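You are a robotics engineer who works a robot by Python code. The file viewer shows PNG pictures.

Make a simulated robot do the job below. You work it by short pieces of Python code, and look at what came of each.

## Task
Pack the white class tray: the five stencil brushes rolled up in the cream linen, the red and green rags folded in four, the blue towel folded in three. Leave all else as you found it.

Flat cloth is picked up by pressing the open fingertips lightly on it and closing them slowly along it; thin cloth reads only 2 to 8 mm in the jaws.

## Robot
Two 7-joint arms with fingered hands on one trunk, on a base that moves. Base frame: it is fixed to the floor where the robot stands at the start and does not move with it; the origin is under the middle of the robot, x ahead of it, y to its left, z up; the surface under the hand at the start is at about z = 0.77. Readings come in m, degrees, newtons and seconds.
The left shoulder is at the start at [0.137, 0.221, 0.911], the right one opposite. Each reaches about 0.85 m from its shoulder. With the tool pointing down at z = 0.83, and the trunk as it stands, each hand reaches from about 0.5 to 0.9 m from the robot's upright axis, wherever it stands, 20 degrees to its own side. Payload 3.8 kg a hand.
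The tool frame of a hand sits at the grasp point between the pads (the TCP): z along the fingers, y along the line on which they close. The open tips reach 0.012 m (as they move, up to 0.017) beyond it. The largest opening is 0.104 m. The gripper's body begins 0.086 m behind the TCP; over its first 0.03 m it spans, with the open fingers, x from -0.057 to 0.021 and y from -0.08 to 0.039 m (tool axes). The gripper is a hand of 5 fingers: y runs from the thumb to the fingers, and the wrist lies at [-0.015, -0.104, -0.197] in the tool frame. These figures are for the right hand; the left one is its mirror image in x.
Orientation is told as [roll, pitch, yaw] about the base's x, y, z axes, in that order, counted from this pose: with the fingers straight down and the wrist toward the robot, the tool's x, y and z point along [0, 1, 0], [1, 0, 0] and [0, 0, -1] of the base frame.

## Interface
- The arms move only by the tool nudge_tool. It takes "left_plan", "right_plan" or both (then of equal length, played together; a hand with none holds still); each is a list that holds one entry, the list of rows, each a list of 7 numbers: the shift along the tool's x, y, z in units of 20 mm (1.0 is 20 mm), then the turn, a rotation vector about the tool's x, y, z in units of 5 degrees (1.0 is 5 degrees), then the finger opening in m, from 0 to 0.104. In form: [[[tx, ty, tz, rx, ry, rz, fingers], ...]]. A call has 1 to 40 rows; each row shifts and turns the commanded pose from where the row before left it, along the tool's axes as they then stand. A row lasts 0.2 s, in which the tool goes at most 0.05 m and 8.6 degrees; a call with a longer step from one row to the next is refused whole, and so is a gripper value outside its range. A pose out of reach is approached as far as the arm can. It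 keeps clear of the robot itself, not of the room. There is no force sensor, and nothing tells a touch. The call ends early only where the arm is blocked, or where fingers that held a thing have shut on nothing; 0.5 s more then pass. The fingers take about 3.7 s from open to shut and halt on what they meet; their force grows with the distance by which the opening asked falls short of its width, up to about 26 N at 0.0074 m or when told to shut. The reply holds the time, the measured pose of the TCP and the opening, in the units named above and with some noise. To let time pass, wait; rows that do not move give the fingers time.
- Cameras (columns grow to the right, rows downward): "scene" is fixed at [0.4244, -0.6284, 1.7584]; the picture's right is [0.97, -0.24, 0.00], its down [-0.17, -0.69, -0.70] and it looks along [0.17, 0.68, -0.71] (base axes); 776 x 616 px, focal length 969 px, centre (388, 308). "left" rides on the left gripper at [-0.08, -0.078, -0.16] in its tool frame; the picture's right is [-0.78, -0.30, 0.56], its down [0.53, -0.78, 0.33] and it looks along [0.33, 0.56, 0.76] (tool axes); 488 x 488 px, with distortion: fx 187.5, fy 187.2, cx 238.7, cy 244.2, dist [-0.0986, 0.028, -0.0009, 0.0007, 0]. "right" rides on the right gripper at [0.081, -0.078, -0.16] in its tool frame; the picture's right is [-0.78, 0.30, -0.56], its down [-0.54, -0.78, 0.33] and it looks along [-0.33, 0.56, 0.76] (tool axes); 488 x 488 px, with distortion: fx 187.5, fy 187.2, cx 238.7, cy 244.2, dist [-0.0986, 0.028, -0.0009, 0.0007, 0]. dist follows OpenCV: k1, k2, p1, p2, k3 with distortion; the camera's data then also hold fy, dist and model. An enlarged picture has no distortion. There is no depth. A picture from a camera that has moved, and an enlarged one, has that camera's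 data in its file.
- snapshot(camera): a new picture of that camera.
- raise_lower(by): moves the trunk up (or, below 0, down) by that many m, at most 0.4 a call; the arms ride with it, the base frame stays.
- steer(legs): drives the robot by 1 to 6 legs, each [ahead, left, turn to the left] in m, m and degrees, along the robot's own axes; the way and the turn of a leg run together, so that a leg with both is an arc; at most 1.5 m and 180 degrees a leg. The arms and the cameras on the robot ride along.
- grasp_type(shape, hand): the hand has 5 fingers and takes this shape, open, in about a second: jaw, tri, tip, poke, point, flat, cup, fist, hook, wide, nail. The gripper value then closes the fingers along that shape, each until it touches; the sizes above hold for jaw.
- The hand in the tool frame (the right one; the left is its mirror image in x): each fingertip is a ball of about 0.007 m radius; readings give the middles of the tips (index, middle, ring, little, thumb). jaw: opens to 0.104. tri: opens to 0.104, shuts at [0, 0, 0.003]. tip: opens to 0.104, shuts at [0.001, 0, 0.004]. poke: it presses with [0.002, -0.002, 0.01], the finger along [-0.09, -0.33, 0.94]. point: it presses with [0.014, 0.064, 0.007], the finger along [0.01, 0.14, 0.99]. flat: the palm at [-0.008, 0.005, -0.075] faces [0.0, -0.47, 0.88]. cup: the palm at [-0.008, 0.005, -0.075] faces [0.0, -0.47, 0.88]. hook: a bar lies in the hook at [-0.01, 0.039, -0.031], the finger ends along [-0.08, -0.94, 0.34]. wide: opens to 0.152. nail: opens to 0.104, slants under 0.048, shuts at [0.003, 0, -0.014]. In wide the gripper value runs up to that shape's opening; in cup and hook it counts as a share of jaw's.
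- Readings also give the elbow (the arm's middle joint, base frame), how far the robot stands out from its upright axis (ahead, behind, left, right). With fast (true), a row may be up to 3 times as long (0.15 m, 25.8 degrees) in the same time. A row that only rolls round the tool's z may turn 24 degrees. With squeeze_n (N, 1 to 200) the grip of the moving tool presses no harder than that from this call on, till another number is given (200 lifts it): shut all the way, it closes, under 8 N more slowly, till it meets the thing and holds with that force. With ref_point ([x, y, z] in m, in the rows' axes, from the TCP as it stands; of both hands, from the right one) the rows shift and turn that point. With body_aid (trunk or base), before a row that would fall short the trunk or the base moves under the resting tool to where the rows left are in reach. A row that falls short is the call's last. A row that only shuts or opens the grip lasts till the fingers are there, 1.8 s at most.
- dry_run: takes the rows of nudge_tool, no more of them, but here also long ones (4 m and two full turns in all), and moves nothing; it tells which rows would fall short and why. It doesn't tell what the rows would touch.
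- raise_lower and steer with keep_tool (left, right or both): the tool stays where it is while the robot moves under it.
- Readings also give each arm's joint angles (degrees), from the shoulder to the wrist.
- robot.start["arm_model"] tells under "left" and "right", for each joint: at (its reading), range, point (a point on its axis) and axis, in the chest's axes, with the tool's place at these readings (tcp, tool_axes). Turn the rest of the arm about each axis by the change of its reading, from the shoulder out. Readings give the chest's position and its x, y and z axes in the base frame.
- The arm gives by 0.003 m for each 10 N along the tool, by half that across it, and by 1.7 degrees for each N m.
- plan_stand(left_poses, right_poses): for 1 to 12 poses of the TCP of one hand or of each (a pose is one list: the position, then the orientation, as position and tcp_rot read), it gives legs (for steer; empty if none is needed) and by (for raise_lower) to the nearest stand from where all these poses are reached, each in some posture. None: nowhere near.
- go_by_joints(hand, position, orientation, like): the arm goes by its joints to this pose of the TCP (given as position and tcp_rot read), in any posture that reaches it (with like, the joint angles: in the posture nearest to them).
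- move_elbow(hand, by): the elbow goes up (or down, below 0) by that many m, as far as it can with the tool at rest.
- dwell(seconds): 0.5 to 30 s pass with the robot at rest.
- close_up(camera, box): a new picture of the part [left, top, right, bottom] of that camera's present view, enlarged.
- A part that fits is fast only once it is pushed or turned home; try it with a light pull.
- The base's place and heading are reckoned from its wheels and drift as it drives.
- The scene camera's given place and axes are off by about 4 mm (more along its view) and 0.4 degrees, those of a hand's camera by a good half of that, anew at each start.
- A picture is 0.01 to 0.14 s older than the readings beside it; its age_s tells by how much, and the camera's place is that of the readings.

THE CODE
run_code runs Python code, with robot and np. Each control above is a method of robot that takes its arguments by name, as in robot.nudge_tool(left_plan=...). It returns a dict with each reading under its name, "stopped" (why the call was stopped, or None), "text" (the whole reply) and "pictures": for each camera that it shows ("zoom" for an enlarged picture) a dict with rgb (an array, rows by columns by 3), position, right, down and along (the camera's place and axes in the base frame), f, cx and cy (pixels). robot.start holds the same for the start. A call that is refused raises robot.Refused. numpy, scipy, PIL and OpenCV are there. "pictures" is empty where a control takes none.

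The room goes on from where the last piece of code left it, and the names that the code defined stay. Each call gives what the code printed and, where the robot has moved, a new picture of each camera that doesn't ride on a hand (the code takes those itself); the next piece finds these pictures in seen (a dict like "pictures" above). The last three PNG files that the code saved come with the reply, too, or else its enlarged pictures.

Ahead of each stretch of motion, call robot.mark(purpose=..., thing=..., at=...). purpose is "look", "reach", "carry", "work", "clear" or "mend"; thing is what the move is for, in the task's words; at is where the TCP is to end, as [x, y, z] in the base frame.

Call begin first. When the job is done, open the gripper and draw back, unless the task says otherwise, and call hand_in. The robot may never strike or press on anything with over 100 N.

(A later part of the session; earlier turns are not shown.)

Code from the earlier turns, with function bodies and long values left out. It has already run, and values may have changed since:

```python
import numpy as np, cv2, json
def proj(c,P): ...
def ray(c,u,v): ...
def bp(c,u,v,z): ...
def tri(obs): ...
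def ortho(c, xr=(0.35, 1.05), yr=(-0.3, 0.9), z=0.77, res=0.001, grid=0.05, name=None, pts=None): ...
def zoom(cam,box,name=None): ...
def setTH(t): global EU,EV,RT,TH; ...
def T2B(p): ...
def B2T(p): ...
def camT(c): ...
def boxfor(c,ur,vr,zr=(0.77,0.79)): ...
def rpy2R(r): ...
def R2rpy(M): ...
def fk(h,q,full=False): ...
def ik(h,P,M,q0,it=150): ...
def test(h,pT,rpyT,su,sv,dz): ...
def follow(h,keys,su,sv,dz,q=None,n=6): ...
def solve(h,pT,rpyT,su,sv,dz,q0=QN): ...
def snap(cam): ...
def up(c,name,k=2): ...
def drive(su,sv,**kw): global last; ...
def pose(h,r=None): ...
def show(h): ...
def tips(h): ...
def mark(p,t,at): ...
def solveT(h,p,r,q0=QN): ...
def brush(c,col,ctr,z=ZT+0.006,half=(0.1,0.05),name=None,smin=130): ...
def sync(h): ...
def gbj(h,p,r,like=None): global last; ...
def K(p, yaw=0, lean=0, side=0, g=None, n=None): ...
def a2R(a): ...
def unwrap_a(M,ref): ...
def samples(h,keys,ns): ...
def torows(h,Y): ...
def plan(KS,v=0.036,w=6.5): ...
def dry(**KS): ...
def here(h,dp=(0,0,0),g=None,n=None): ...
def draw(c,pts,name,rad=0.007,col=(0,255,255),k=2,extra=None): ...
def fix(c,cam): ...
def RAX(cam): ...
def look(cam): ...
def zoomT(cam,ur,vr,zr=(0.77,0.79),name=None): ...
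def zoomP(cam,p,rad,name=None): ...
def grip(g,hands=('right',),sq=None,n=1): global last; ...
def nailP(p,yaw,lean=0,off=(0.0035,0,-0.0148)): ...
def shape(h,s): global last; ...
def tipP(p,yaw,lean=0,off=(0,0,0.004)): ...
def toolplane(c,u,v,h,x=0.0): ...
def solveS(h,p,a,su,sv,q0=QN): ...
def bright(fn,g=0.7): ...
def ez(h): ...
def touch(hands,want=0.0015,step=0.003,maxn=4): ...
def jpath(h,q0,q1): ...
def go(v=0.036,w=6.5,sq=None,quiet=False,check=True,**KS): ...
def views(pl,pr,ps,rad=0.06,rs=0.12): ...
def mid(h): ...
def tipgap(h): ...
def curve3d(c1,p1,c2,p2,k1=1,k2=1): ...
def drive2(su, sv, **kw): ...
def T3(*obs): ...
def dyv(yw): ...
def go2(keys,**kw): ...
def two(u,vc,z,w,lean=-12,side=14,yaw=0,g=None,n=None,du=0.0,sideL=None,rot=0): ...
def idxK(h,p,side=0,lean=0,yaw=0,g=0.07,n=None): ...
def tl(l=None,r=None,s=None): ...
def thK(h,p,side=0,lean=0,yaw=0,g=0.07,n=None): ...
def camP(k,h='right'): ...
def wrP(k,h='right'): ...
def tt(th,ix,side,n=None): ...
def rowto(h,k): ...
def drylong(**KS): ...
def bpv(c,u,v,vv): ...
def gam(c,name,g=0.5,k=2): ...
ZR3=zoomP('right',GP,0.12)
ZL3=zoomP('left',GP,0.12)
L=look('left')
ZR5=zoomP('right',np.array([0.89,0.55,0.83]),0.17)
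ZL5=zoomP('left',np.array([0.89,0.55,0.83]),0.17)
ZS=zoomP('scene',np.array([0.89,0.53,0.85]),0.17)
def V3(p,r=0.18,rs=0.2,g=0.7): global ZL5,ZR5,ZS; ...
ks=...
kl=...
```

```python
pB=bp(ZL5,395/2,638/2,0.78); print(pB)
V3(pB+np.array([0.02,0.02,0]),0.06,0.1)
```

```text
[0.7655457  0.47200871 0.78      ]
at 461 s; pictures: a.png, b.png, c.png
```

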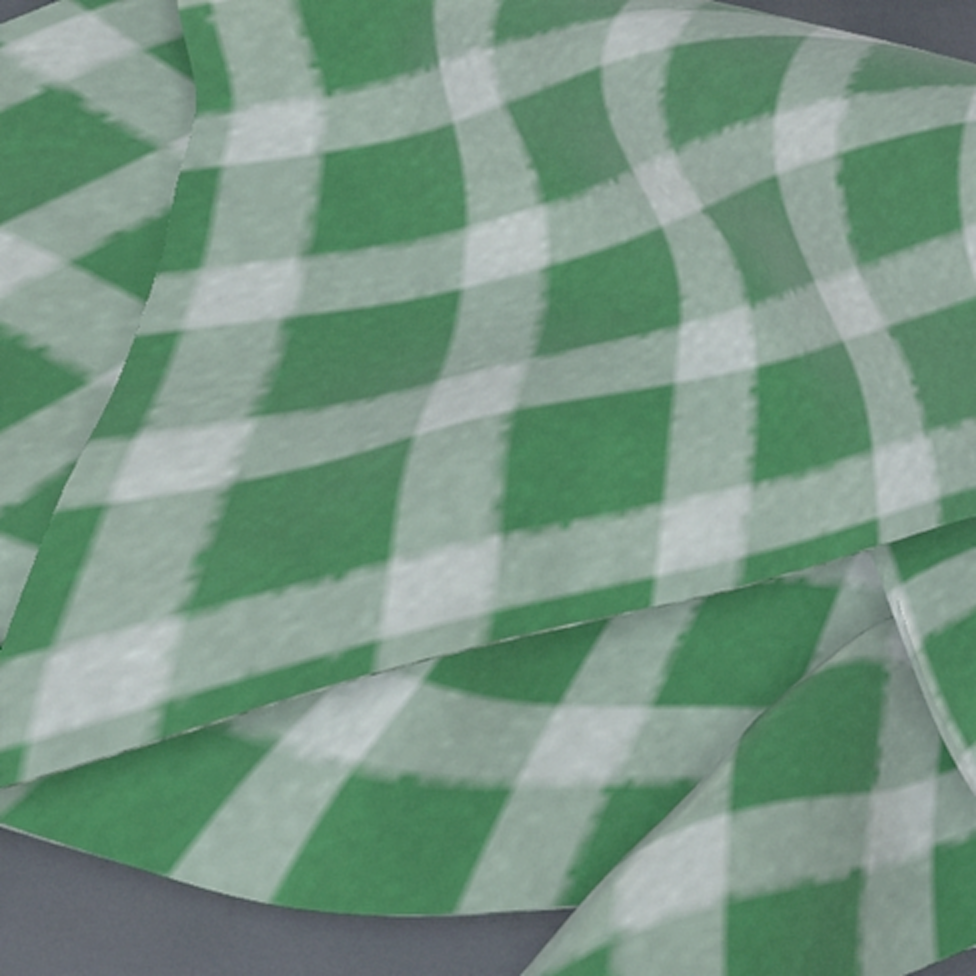

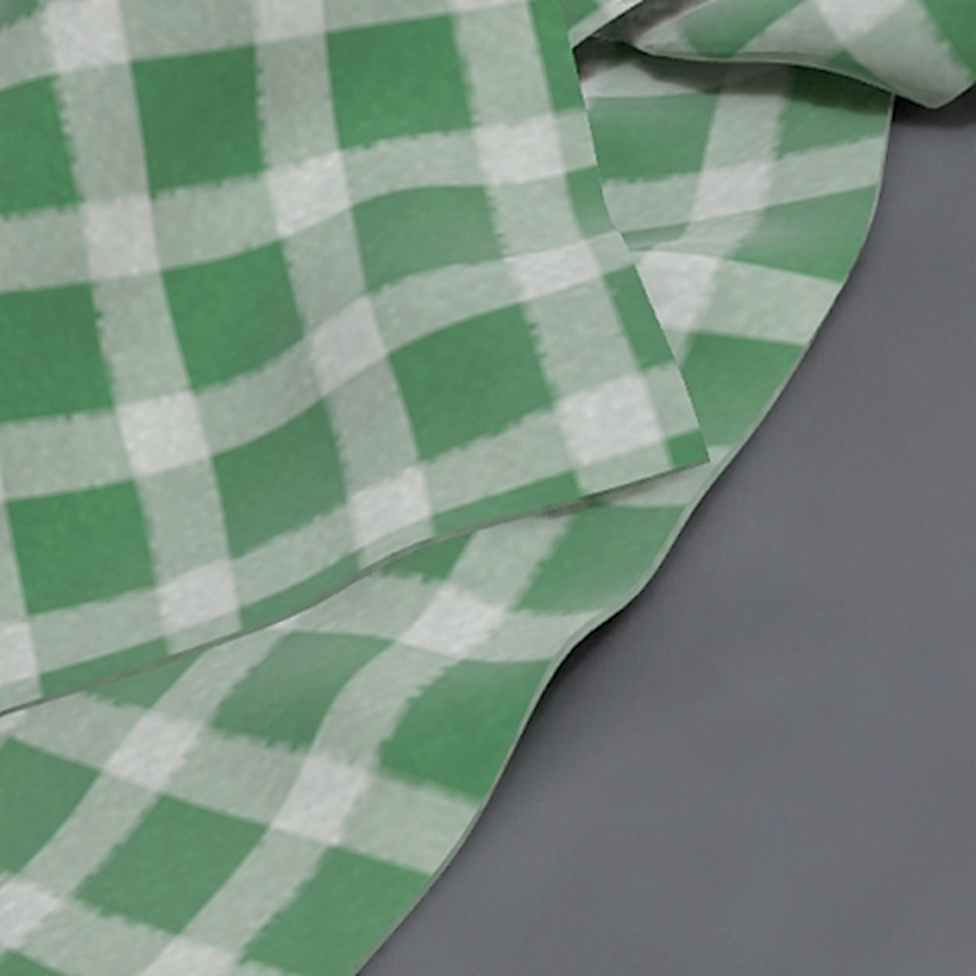

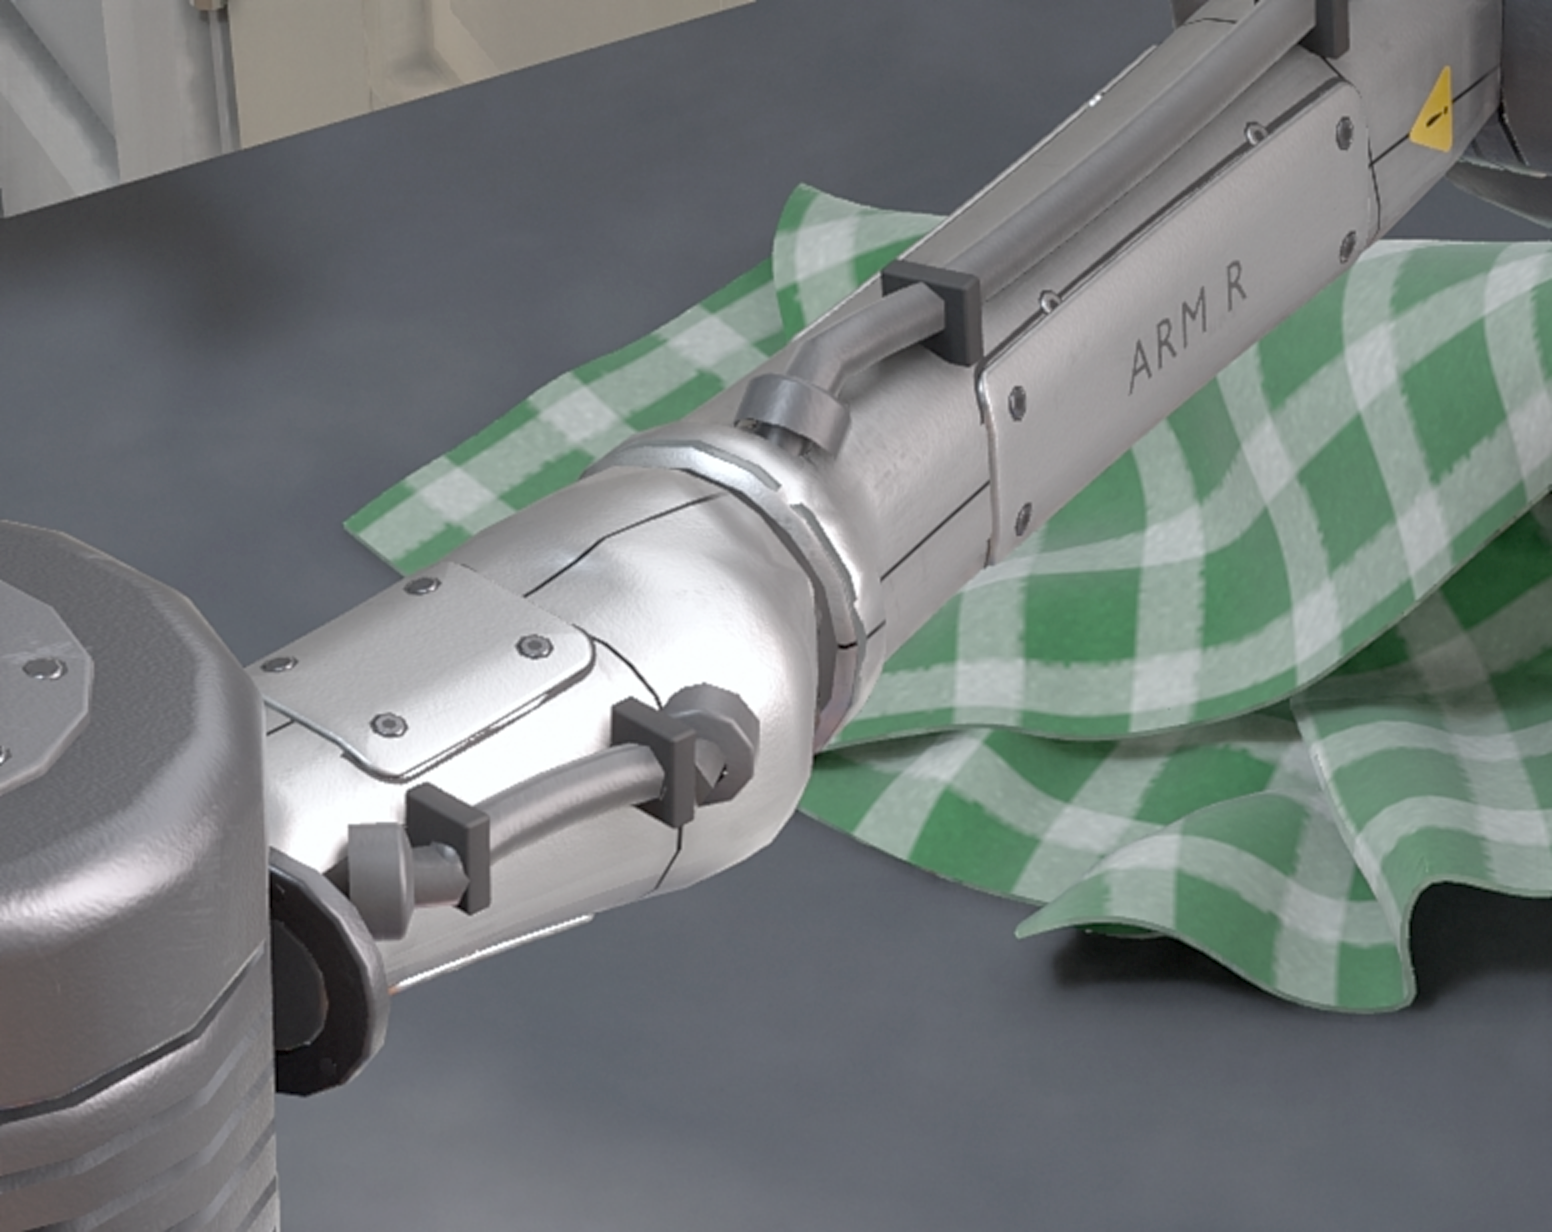

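```python
E=[('s1a',(698,428),(22,780),None),('s1b',(672,360),(160,733),None),('s2a',(632,262),(375,672),(955,724)),('s2b',(615,230),(490,642),(1015,730)),('s3a',(597,168),(655,603),(1135,737)),('s3b',(585,108),(740,585),(1195,725)),('s4a',(568,30),(878,545),(1305,690))]
for nm,l,r,s in E:
    p,res=T3((ZL5,l[0],l[1],2),(ZR5,r[0],r[1],2))
    print(nm,p,res, T3((ZS,s[0],s[1],2),(ZR5,r[0],r[1],2)) if s else '')
# lower layer reference points
for nm,l,r in [('low edge1',(812,342),(172,877)),('low edge2',(843,283),(272,903)),('low x',(690,290),(360,715)),('low x2',(730,195),(580,745))]:
    print(nm,T3((ZL5,l[0],l[1],2),(ZR5,r[0],r[1],2)))
for side,lean,yaw in [(-30,-30,45),(-20,-35,45),(-15,-35,30),(-30,-35,55)]:
    k=thK('left',np.array([0.81,0.445,0.79]),side,lean,yaw,0.035)
    print(side,lean,yaw,'wr',np.round(wrP(k,'left'),3),'cam',np.round(camP(k,'left'),3), solveT('left',k['p'],k['a'],np.array([12.1, 42.1, -11.2, 138.1, 28.9, -61.9, 29.0])))
kr=K([0.92,0.365,0.90],yaw=25,lean=-22,side=8); print(wrP(kr,'right'),camP(kr,'right'))
```

```text
s1a [0.7693 0.4662 0.7784] [0.0036 0.0036] 
s1b [0.7788 0.4616 0.7816] [0.0035 0.0035] 
s2a [0.7949 0.4535 0.7849] [0.0039 0.0039] (array([0.7942, 0.4493, 0.7846]), array([0.0019, 0.0019]))
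s2b [0.8047 0.4495 0.7832] [0.004 0.004] (array([0.8037, 0.4457, 0.7823]), array([0.0014, 0.0014]))
s3a [0.8201 0.4416 0.7821] [0.0038 0.0038] (array([0.8202, 0.4381, 0.78  ]), array([0.0024, 0.0024]))
s3b [0.828  0.4359 0.7857] [0.0041 0.0041] (array([0.8281, 0.4323, 0.7834]), array([0.0024, 0.0024]))
s4a [0.8428 0.4275 0.7885] [0.0034 0.0034] (array([0.8427, 0.4232, 0.791 ]), array([0.0029, 0.0029]))
low edge1 (array([0.7737, 0.4467, 0.7746]), array([0.0033, 0.0033]))
low edge2 (array([0.7786, 0.4371, 0.7747]), array([0.0036, 0.0036]))
low x (array([0.7917, 0.4506, 0.7788]), array([0.0028, 0.0028]))
low x2 (array([0.8068, 0.432 , 0.7747]), array([0.004, 0.004]))
-30 -30 45 wr [0.623 0.418 0.894] cam [0.705 0.356 0.921] (array([ 40.,   1., -49.,  83., -46., -75.,  99.]), 0, 24, array([0.4 , 0.66, 0.85]))
-20 -35 45 wr [0.632 0.383 0.894] cam [0.72  0.327 0.908] (array([ 45.,  -4., -52.,  75., -49., -84.,  95.]), 0, 19, array([0.42, 0.63, 0.87]))
-15 -35 30 wr [0.627 0.416 0.9  ] cam [0.702 0.341 0.906] (array([ 44.,   2., -52.,  83., -42., -75.,  86.]), 0, 25, array([0.42, 0.67, 0.86]))
-30 -35 55 wr [0.626 0.379 0.88 ] cam [0.716 0.331 0.908] (array([ 43.,  -6., -51.,  74., -55., -84., 105.]), 0, 17, array([0.41, 0.63, 0.86]))
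[0.78494831 0.25538334 1.03998296] [0.77234725 0.36008254 1.02813854]
at 461 s; pictures: none, as the robot has not moved
```

```python
mark('reach','green rag',[0.76,0.46,0.81])
ks=[K([0.855,0.345,0.955],yaw=35,lean=-22,side=8,g=0,n=8)]
kl=[K([0.715,0.475,0.85],yaw=30,lean=-30,side=-22,g=0.035,n=8)]
go(right=ks,left=kl,sq=12)
V3([0.775,0.445,0.80],0.08,0.14)
```

```text
right [0.8552 0.3458 0.9552] [  7.9 -22.2  35.1] gap 0.0 q [101.6, 48.2, -90.4, 85.6, 98.8, -30.3, -1.7] elbow [0.46 0.04 1.1 ] t 462.5
   err mm [0.2 0.8 0.2] rows 8
left [0.7148 0.4744 0.8506] [-22.2 -30.2  30.3] gap 0.036 q [24.4, 7.9, -46.6, 116.9, -43.5, -79.7, 74.1] elbow [0.33 0.7  0.82] t 462.5
   err mm [-0.2 -0.6  0.6] rows 8
at 463 s; pictures: scene, a.png, b.png, c.png
```

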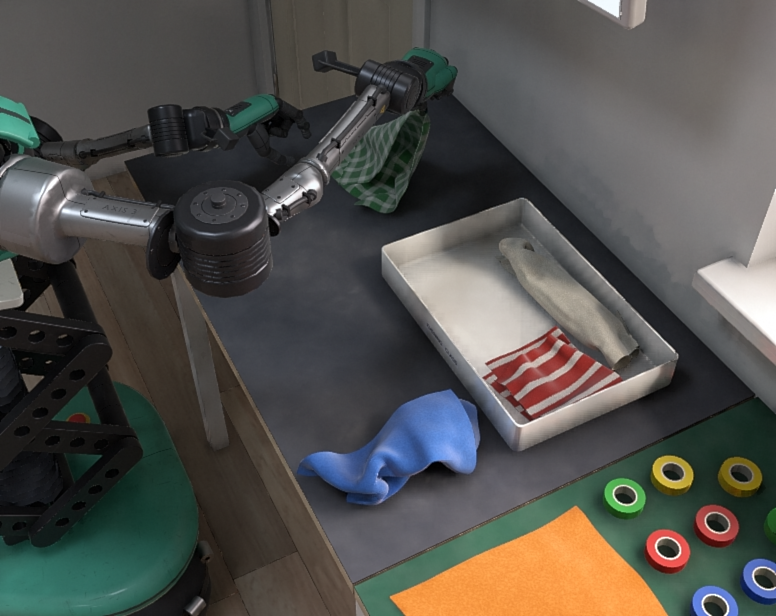

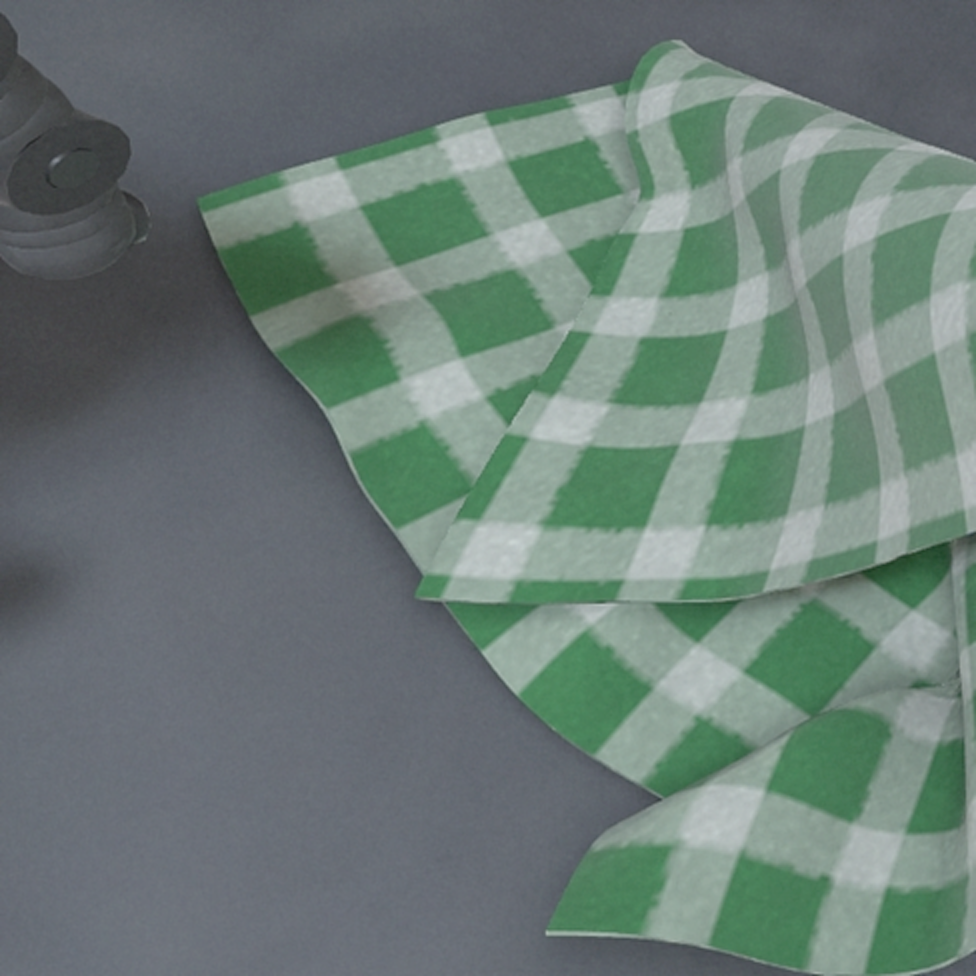

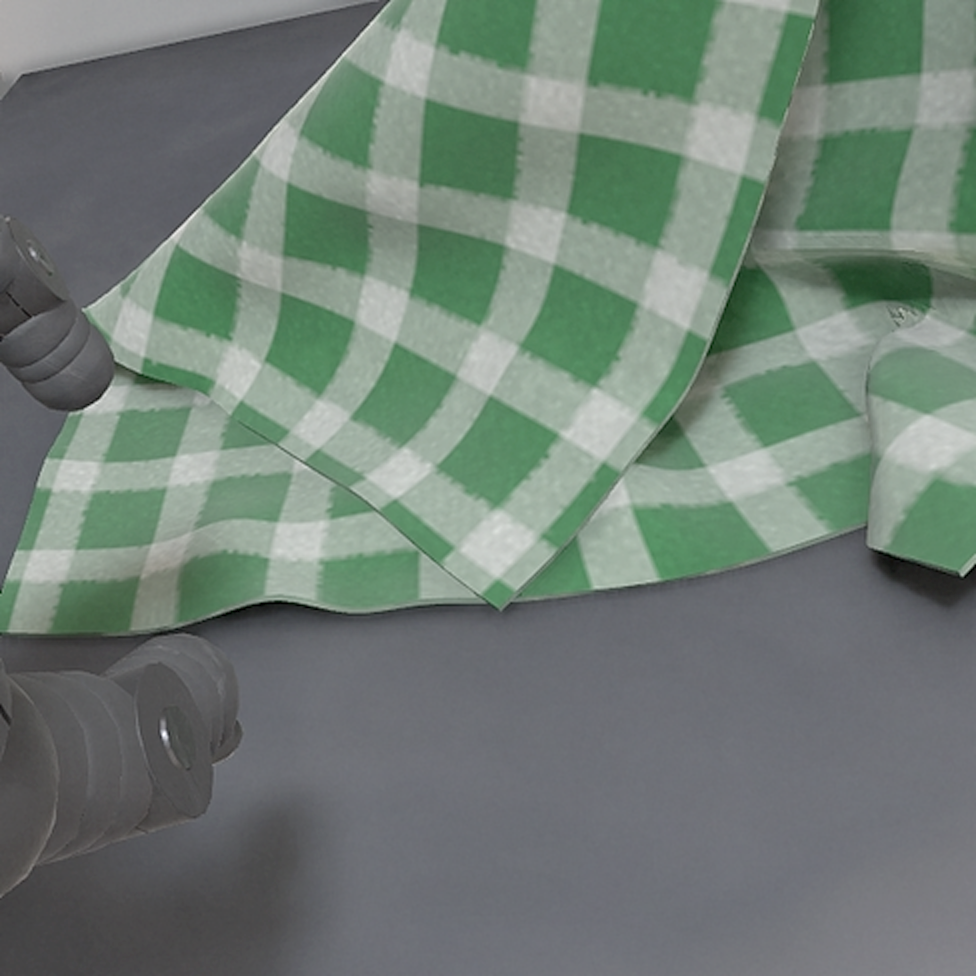

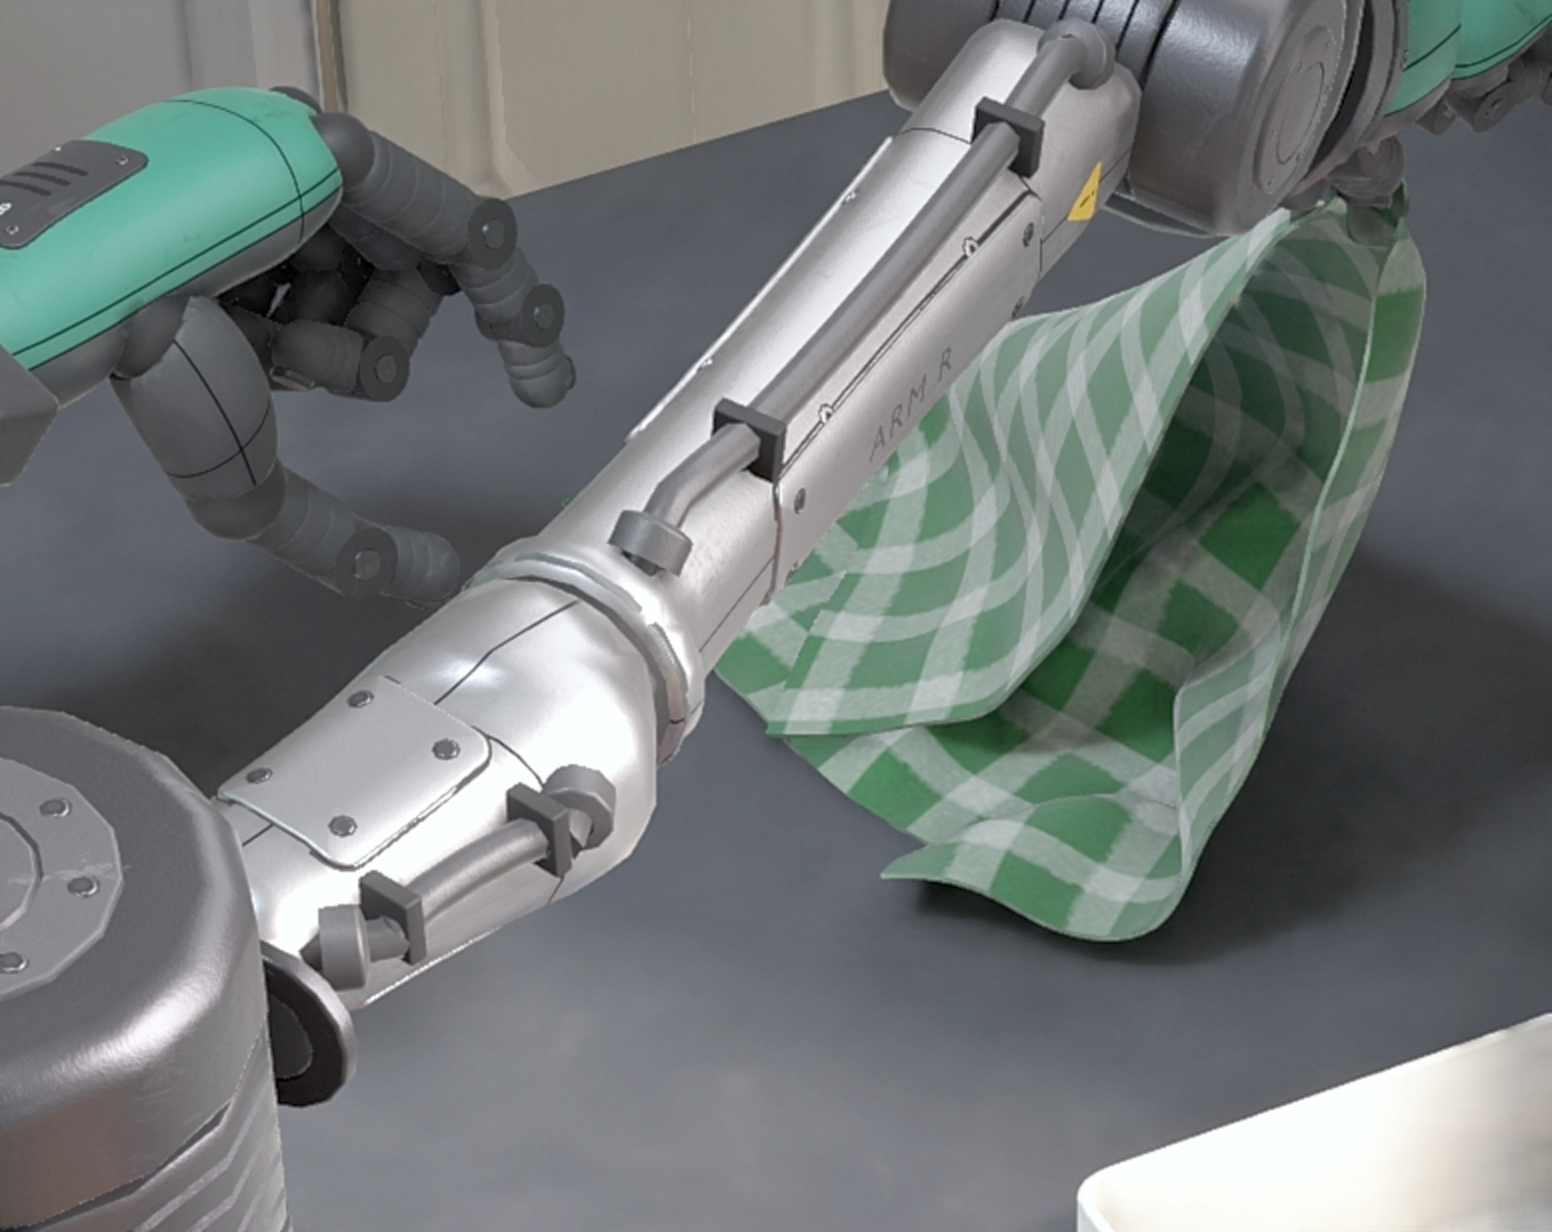

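```python
E=[('B',(502,611),(416,599),(768,735)),('s1a',(517,592),(440,600),(787,734)),('s1b',(555,552),(505,602),(835,733)),('s2a',(620,473),(615,602),(915,728)),('s2b',(655,440),(675,601),(958,724)),('s3a',(712,345),(765,593),(1018,690)),('s3b',(733,293),(803,585),None),
('t1b',(447,562),(452,521),None),('t2a',(385,508),(508,432),None),('t2b',(360,493),(532,390),None),
('lowA',(593,592),(482,651),None),('lowB',(660,581),(518,692),None),('lowC',(772,551),(597,755),None),('lowx',(752,478),(700,675),None),('F',(965,577),(547,935),(882,878))]
for nm,l,r,s in E:
    p,res=T3((ZL5,l[0],l[1],2),(ZR5,r[0],r[1],2))
    print(nm,p,res, T3((ZS,s[0],s[1],2),(ZL5,l[0],l[1],2)) if s else '', np.round(bp(ZL5,l[0]/2,l[1]/2,p[2]+0.003),4))
print(tips('left'))
```

```text
B [0.7609 0.4397 0.7815] [0.0026 0.0026] (array([0.772 , 0.4457, 0.7693]), array([0.0014, 0.0014])) [0.7592 0.4415 0.7845]
s1a [0.7635 0.4371 0.7833] [0.0027 0.0027] (array([0.7757, 0.4432, 0.7701]), array([0.0015, 0.0015])) [0.7618 0.4389 0.7863]
s1b [0.7714 0.4311 0.7848] [0.0029 0.0029] (array([0.785 , 0.4372, 0.7712]), array([0.0014, 0.0014])) [0.7696 0.4332 0.7878]
s2a [0.7848 0.42   0.7902] [0.0031 0.0031] (array([0.7999, 0.4255, 0.7761]), array([0.002, 0.002])) [0.7829 0.4225 0.7932]
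s2b [0.7932 0.4148 0.7903] [0.003 0.003] (array([0.8077, 0.4196, 0.7778]), array([0.0014, 0.0014])) [0.7911 0.4171 0.7933]
s3a [0.8028 0.4039 0.803 ] [0.0029 0.0029] (array([0.8171, 0.4077, 0.7922]), array([0.0012, 0.0012])) [0.8004 0.4062 0.806 ]
s3b [0.8062 0.3994 0.8111] [0.0029 0.0029]  [0.8037 0.4018 0.8141]
t1b [0.7693 0.45   0.7849] [0.0023 0.0023]  [0.7673 0.4513 0.7879]
t2a [0.7825 0.4635 0.7859] [0.0024 0.0024]  [0.7804 0.4646 0.7889]
t2b [0.7895 0.471  0.7839] [0.0017 0.0017]  [0.787  0.4714 0.7869]
lowA [0.7664 0.4254 0.7804] [0.0027 0.0027]  [0.7647 0.4274 0.7834]
lowB [0.7685 0.4149 0.781 ] [0.0026 0.0026]  [0.7666 0.4169 0.784 ]
lowC [0.7747 0.3975 0.7813] [0.0029 0.0029]  [0.773  0.4    0.7843]
lowx [0.7939 0.4011 0.7805] [0.0022 0.0022]  [0.7916 0.4029 0.7835]
F [0.757  0.3718 0.7931] [0.0026 0.0026] (array([0.7666, 0.3732, 0.7823]), array([0.0019, 0.0019])) [0.7553 0.3743 0.7961]
[[0.73532818 0.48502869 0.85967256]
 [0.68149429 0.48490054 0.88342452]
 [0.66972344 0.49881541 0.88348315]
 [0.66106445 0.50931957 0.8838633 ]
 [0.69685019 0.46328016 0.83441834]]
at 463 s; pictures: none, as the robot has not moved
```

```python
ks=[K([0.842,0.338,0.971],yaw=35,lean=-22,side=8,g=0,n=5)]
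kl=[thK('left',np.array([0.745,0.405,0.80]),-20,-33,45,0.032,n=5)]
print(solveT('left',kl[0]['p'],kl[0]['a'],np.array([24.4, 7.9, -46.6, 116.9, -43.5, -79.7, 74.1])), wrP(kl[0],'left'),camP(kl[0],'left'))
go(right=ks,left=kl,sq=12)
ZLp=ZL5
V3([0.78,0.43,0.80],0.06,0.12)
```

```text
(array([ 37.,  -9., -53.,  84., -56., -90.,  91.]), 0, 14, array([0.38, 0.61, 0.85])) [0.56852249 0.34519428 0.90947243] [0.65742305 0.28862143 0.92201048]
right [0.8423 0.3392 0.9705] [  8.  -22.2  35. ] gap 0.0 q [103.3, 51.0, -90.2, 89.2, 98.3, -31.8, 0.2] elbow [0.45 0.03 1.1 ] t 464.1
   err mm [ 0.3  1.2 -0.5] rows 5
left [0.7572 0.4187 0.8154] [-19.9 -33.1  45.1] gap 0.0313 q [41.1, -6.1, -57.7, 84.1, -50.6, -94.0, 93.5] elbow [0.4  0.62 0.85] t 464.1
   err mm [0.1 0.1 0.2] rows 5
at 464 s; pictures: scene, a.png, b.png, c.png
```

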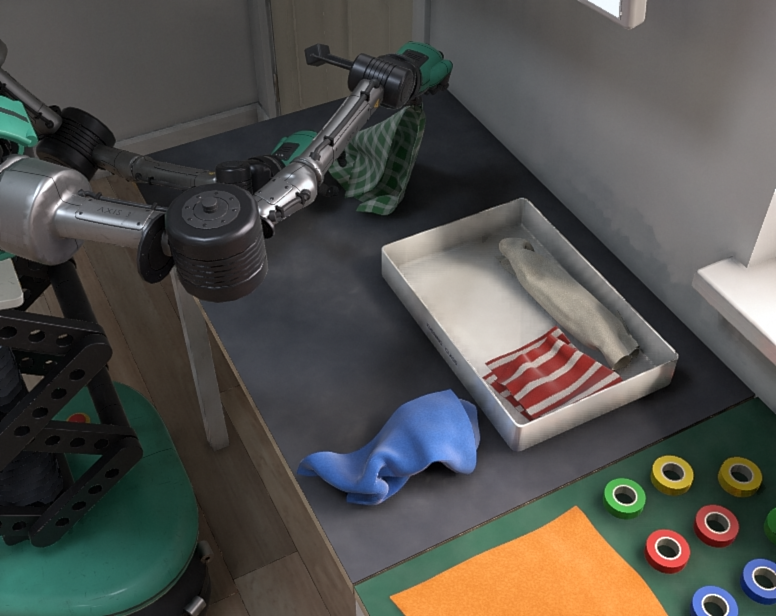

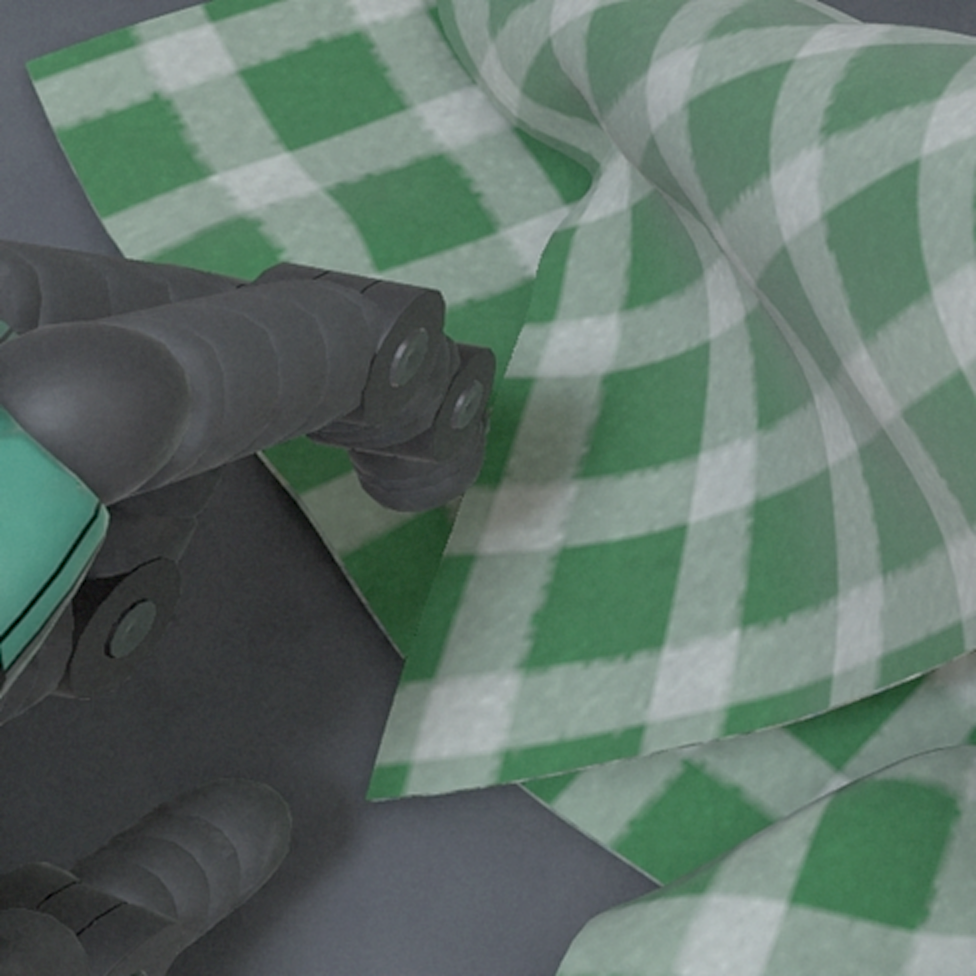

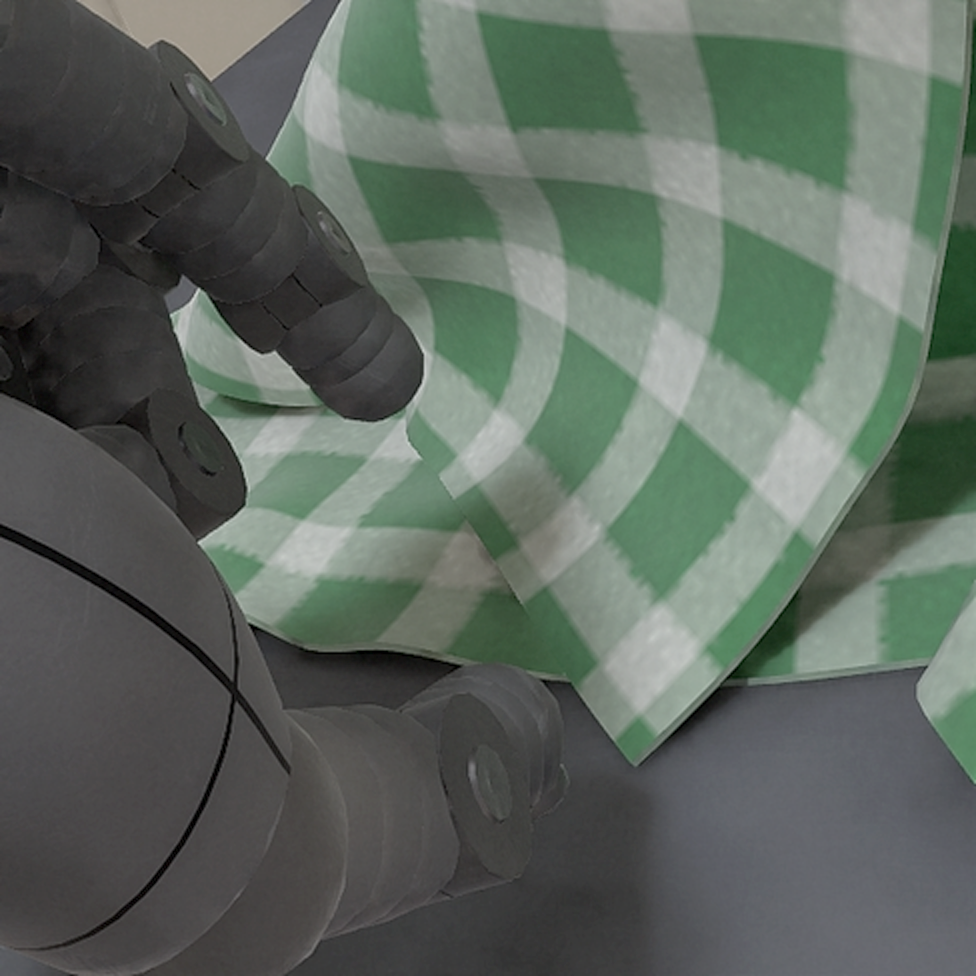

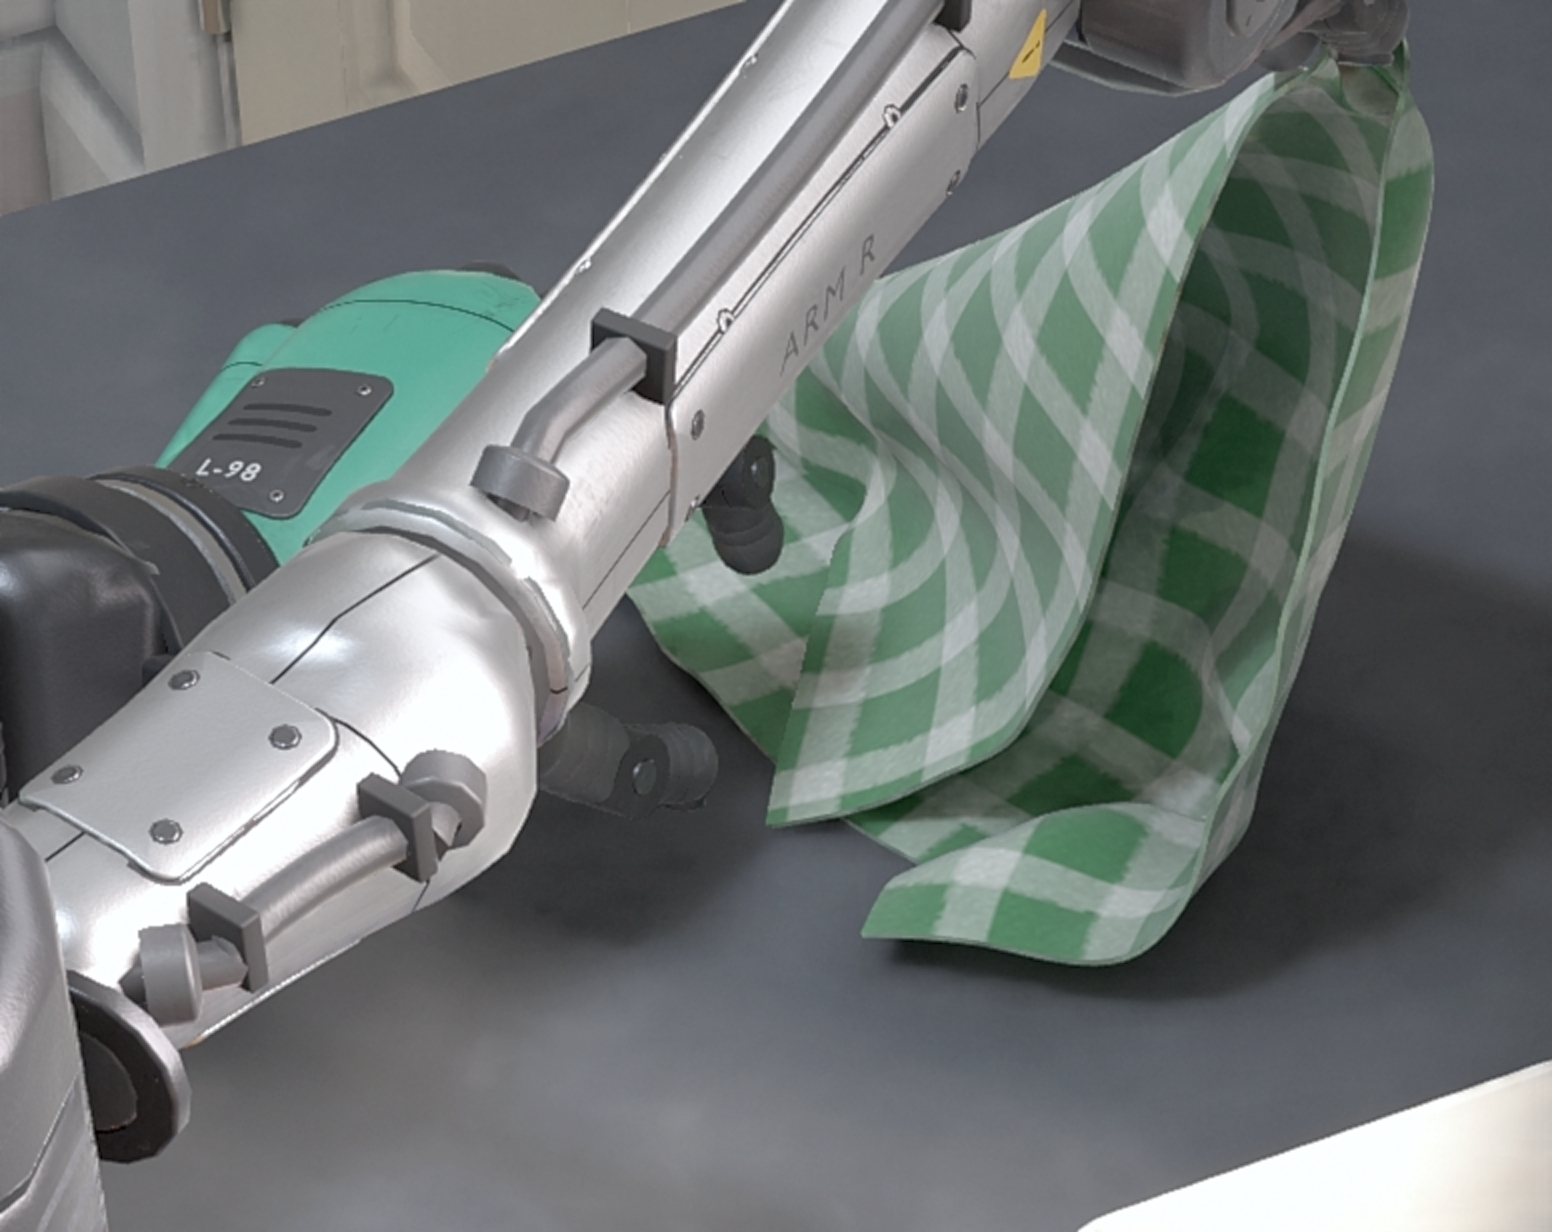

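```python
th=tips('left')[4]; ix=tips('left')[0]; print(th,ix)
def shiftcam(c,P,uv):
    # copy of camera c, shifted across its ray so that P projects to pixel uv (2x picture)
    c2=dict(c); 
    a=bp(c,uv[0]/2,uv[1]/2,P[2]); b=bp(c,uv[0]/2,uv[1]/2,P[2]+0.1)
    d=(b-a)/np.linalg.norm(b-a); off=(P-a)-((P-a)@d)*d
    return off
oR_=shiftcam(ZR5,th,(247,825)); oS_=shiftcam(ZS,th,(680,763)); print(oR_,oS_, shiftcam(ZR5,ix,(418,455)), shiftcam(ZS,ix,(750,540)))
def ray(c,uv,off=0):
    a=bp(c,uv[0]/2,uv[1]/2,0.78)+off; b=bp(c,uv[0]/2,uv[1]/2,0.88)+off
    return a,(b-a)/np.linalg.norm(b-a)
def tri(rs):
    A=np.zeros((3,3)); b=np.zeros(3)
    for a,d in rs:
        M=np.eye(3)-np.outer(d,d); A+=M; b+=M@a
    p=np.linalg.solve(A,b)
    return np.round(p,4), np.round([np.linalg.norm(np.cross(p-a,d)) for a,d in rs],4)
E=[('B',(637,767),(368,799),(767,826)),('s1a',(657,748),(405,795),(795,823)),('s1b',(722,675),(497,785),(855,812)),('s2a',(818,550),(642,756),(935,780)),('s2b',(868,475),(720,740),(990,757)),('s3a',(925,335),(832,707),(1050,680)),
('t1b',(597,665),(402,680),(778,765)),('t2a',(527,605),(445,555),None),('lowA',(795,678),(550,807),None),('lowB',(888,668),(615,852),(895,848)),('F',None,None,(864,936))]
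for nm,l,r,s in E:
    rs=[]
    if l: rs.append(ray(ZL5,l))
    if r: rs.append(ray(ZR5,r,oR_))
    if s: rs.append(ray(ZS,s,oS_))
    if len(rs)>1: print(nm,tri(rs))
```

```text
[0.74506802 0.40462753 0.79969657] [0.7733569  0.43264002 0.82524063]
[0.00367958 0.00233748 0.00127591] [0.00023791 0.0025836  0.00311503] [0.00711306 0.00321976 0.00319449] [-0.00023307  0.00326922  0.00386058]
Traceback (most recent call last):
  File "code201", line 22, in <module>
    if l: rs.append(ray(ZL5,l))
                    ~~~^^^^^^^
  File "code201", line 10, in ray
    a=bp(c,uv[0]/2,uv[1]/2,0.78)+off; b=bp(c,uv[0]/2,uv[1]/2,0.88)+off
      ~~^^^^^^^^^^^^^^^^^^^^^^^^
  File "code2", line 24, in bp
    d=ray(c,u,v); return c['position']+d*(z-c['position'][2])/d[2]
  File "code201", line 10, in ray
    a=bp(c,uv[0]/2,uv[1]/2,0.78)+off; b=bp(c,uv[0]/2,uv[1]/2,0.88)+off
           ~~^^^
TypeError: 'float' object is not subscriptable
at 464 s; pictures: none, as the robot has not moved
```

```python
import types,dis
def names(co):
    s=set(co.co_names)
    for k in co.co_consts:
        if isinstance(k,types.CodeType): s|=names(k)
    return s
for n,f in list(globals().items()):
    if isinstance(f,types.FunctionType):
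        hit=names(f.__code__)&{'ray','tri','E','S','L','R','th','ix','ks','kl','kr','k','obs','pairs','r','p'}
        if hit: print(n,hit,f.__code__.co_filename)
print(L.keys()); print({k:v for k,v in L.items() if k!='rgb'})
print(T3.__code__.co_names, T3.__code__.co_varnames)
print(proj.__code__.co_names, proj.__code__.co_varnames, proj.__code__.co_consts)
import gc
for o in gc.get_objects():
    if isinstance(o,types.FunctionType) and o.__name__ in('ray','tri'): print(o, o.__code__.co_filename)
```

```text
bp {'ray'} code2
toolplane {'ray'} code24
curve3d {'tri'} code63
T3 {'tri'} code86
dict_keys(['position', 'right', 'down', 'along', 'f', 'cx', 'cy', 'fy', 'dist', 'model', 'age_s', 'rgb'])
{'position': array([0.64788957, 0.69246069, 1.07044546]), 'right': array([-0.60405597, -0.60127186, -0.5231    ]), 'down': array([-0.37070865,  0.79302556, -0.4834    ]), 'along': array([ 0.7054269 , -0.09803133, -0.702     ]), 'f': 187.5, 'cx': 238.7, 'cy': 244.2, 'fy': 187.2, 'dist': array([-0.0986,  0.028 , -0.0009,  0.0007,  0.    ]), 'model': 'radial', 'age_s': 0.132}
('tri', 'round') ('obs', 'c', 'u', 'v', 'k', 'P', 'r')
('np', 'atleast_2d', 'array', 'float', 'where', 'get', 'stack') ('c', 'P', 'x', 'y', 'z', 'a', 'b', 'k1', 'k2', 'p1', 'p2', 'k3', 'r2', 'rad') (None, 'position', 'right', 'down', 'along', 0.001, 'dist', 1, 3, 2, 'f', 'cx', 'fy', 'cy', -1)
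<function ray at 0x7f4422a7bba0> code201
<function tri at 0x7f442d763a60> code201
at 464 s; pictures: none, as the robot has not moved
```

```python
import io,contextlib
b=io.StringIO()
with contextlib.redirect_stdout(b): dis.dis(T3)
print(b.getvalue()[:2200])
b=io.StringIO()
with contextlib.redirect_stdout(b): dis.dis(curve3d)
t=b.getvalue(); i=t.find('tri'); print(t[i-100:i+1400])
```

```text
2           RESUME                   0

   3           LOAD_GLOBAL              1 (tri + NULL)
               LOAD_FAST                0 (obs)
               GET_ITER
               LOAD_FAST_AND_CLEAR      1 (c)
               LOAD_FAST_AND_CLEAR      2 (u)
               LOAD_FAST_AND_CLEAR      3 (v)
               LOAD_FAST_AND_CLEAR      4 (k)
               SWAP                     5
       L1:     BUILD_LIST               0
               SWAP                     2
               GET_ITER
       L2:     FOR_ITER                15 (to L3)
               UNPACK_SEQUENCE          4
               STORE_FAST_STORE_FAST   18 (c, u)
               STORE_FAST_STORE_FAST   52 (v, k)
               LOAD_FAST_LOAD_FAST     18 (c, u)
               LOAD_FAST                4 (k)
               BINARY_OP               11 (/)
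               LOAD_FAST_LOAD_FAST     52 (v, k)
               BINARY_OP               11 (/)
               BUILD_TUPLE              3
               LIST_APPEND              2
               JUMP_BACKWARD           17 (to L2)
       L3:     END_FOR
               POP_TOP
       L4:     SWAP                     5
               STORE_FAST               4 (k)
               STORE_FAST               3 (v)
               STORE_FAST               2 (u)
               STORE_FAST               1 (c)
               CALL                     1
               UNPACK_SEQUENCE          2
               STORE_FAST_STORE_FAST   86 (P, r)
               LOAD_FAST                5 (P)
               LOAD_ATTR                3 (round + NULL|self)
               LOAD_CONST               1 (4)
               CALL                     1
               LOAD_FAST                6 (r)
               BUILD_TUPLE              2
               RETURN_VALUE

  --   L5:     SWAP                     2
               POP_TOP

   3           SWAP                     5
               STORE_FAST               4 (k)
               STORE_FAST               3 (v)
               STORE_FAST               2 (u)
               STORE_FAST               1 (c)
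               RERAISE                  0
ExceptionTable:
  L1 to L4 -> L5 [7]

    2
                STORE_FAST_STORE_FAST  188 (a, b)
                LOAD_GLOBAL             17 (tri + NULL)
                LOAD_FAST_LOAD_FAST      9 (c1, u)
                LOAD_FAST               10 (v)
                BUILD_TUPLE              3
                LOAD_FAST_LOAD_FAST     43 (c2, a)
                LOAD_FAST               12 (b)
                BUILD_TUPLE              3
                BUILD_LIST               2
                CALL                     1
                LIST_APPEND              2
                JUMP_BACKWARD           24 (to L7)
        L8:     END_FOR
                POP_TOP
        L9:     STORE_FAST              13 (rs)
                STORE_FAST              11 (a)
                STORE_FAST              12 (b)
                LOAD_GLOBAL             19 (int + NULL)
                LOAD_GLOBAL              0 (np)
                LOAD_ATTR               21 (argmin + NULL|self)
                LOAD_FAST               13 (rs)
                GET_ITER
                LOAD_FAST_AND_CLEAR     14 (r)
                SWAP                     2
       L10:     BUILD_LIST               0
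                SWAP                     2
                GET_ITER
       L11:     FOR_ITER                10 (to L12)
                STORE_FAST_LOAD_FAST   238 (r, r)
                LOAD_CONST               2 (1)
                BINARY_SUBSCR
                LOAD_CONST               1 (0)
                BINARY_SUBSCR
                LIST_APPEND
at 464 s; pictures: none, as the robot has not moved
```

```python
import cv2
def ray(c,u,v):
    if c.get('dist') is not None:
        Km=np.array([[c['f'],0,c['cx']],[0,c.get('fy',c['f']),c['cy']],[0,0,1.]])
        a,b=cv2.undistortPointsIter(np.array([[[u,v]]],float),Km,np.array(c['dist'],float),None,None,(3,100,1e-9)).ravel()
    else:
        a=(u-c['cx'])/c['f']; b=(v-c['cy'])/c.get('fy',c['f'])
    d=np.array(c['along'])+a*np.array(c['right'])+b*np.array(c['down'])
    return d/np.linalg.norm(d)
def tri_rays(rs):
    A=np.zeros((3,3)); b=np.zeros(3)
    for a,d in rs:
        M=np.eye(3)-np.outer(d,d); A+=M; b+=M@a
    p=np.linalg.solve(A,b)
    return p, np.round([np.linalg.norm(np.cross(p-a,d)) for a,d in rs],4)
def tri(obs): return tri_rays([(np.array(c['position']),ray(c,u,v)) for c,u,v in obs])
def camoff(c,P,uv):
    d=ray(c,uv[0]/2,uv[1]/2); a=np.array(c['position']); return (P-a)-((P-a)@d)*d
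def TO(*obs):
    p,r=tri_rays([(np.array(c['position'])+o,ray(c,uv[0]/2,uv[1]/2)) for c,uv,o in obs if uv is not None]); return np.round(p,4),r
print(T3((ZL3,557,262,2),(ZR3,737,722,2)), proj(L,bp(L,60,400,0.77)))
oR_=(camoff(ZR5,th,(247,825))+camoff(ZR5,ix,(418,455)))/2; oS_=(camoff(ZS,th,(680,763))+camoff(ZS,ix,(750,540)))/2
for nm,l,r,s in E:
    if (l is not None)+(r is not None)+(s is not None)>1: print(nm,TO((ZL5,l,0),(ZR5,r,oR_),(ZS,s,oS_)))
print('F',bp(ZS,864/2,936/2,0.785)+oS_)
```

```text
(array([0.9748, 0.4813, 0.7825]), array([0.0058, 0.0058])) [[ 60.01021151 400.0066587 ]]
B (array([0.7632, 0.4084, 0.7743]), array([0.0009, 0.0008, 0.0011]))
s1a (array([0.7673, 0.4068, 0.7744]), array([0.0011, 0.0011, 0.0022]))
s1b (array([0.7766, 0.4009, 0.7782]), array([0.001 , 0.0019, 0.0029]))
s2a (array([0.7902, 0.3921, 0.7871]), array([0.0007, 0.0019, 0.0026]))
s2b (array([0.7986, 0.3874, 0.7924]), array([0.0011, 0.0028, 0.0037]))
s3a (array([0.8074, 0.38  , 0.8094]), array([0.0028, 0.0034, 0.0059]))
t1b (array([0.7715, 0.4192, 0.7792]), array([0.002 , 0.002 , 0.0006]))
t2a (array([0.7814, 0.436 , 0.7766]), array([0.0004, 0.0004]))
lowA (array([0.7797, 0.3949, 0.7749]), array([0.0004, 0.0004]))
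lowB (array([0.7813, 0.3835, 0.7798]), array([0.0019, 0.0013, 0.0017]))
F [0.75940971 0.35493505 0.7884878 ]
at 464 s; pictures: none, as the robot has not moved
```

```python
kl=[thK('left',np.array([0.777,0.384,0.7855]),-18,-33,46,0.032,n=3),thK('left',np.array([0.799,0.398,0.7835]),-18,-33,47,0.032,n=3)]
go(left=kl,sq=12)
print(tips('left')[[0,4]])
V3([0.79,0.41,0.795],0.05,0.09)
```

```text
left [0.8107 0.4117 0.7993] [-18.1 -33.   46.8] gap 0.0313 q [56.5, -8.7, -65.9, 64.3, -35.0, -94.1, 104.5] elbow [0.46 0.61 0.91] t 466.0
   err mm [-0.  -0.2  0.6] rows 6
[[0.82630595 0.42631625 0.80906426]
 [0.79888576 0.39738629 0.78359565]]
at 466 s; pictures: scene, a.png, b.png, c.png
```

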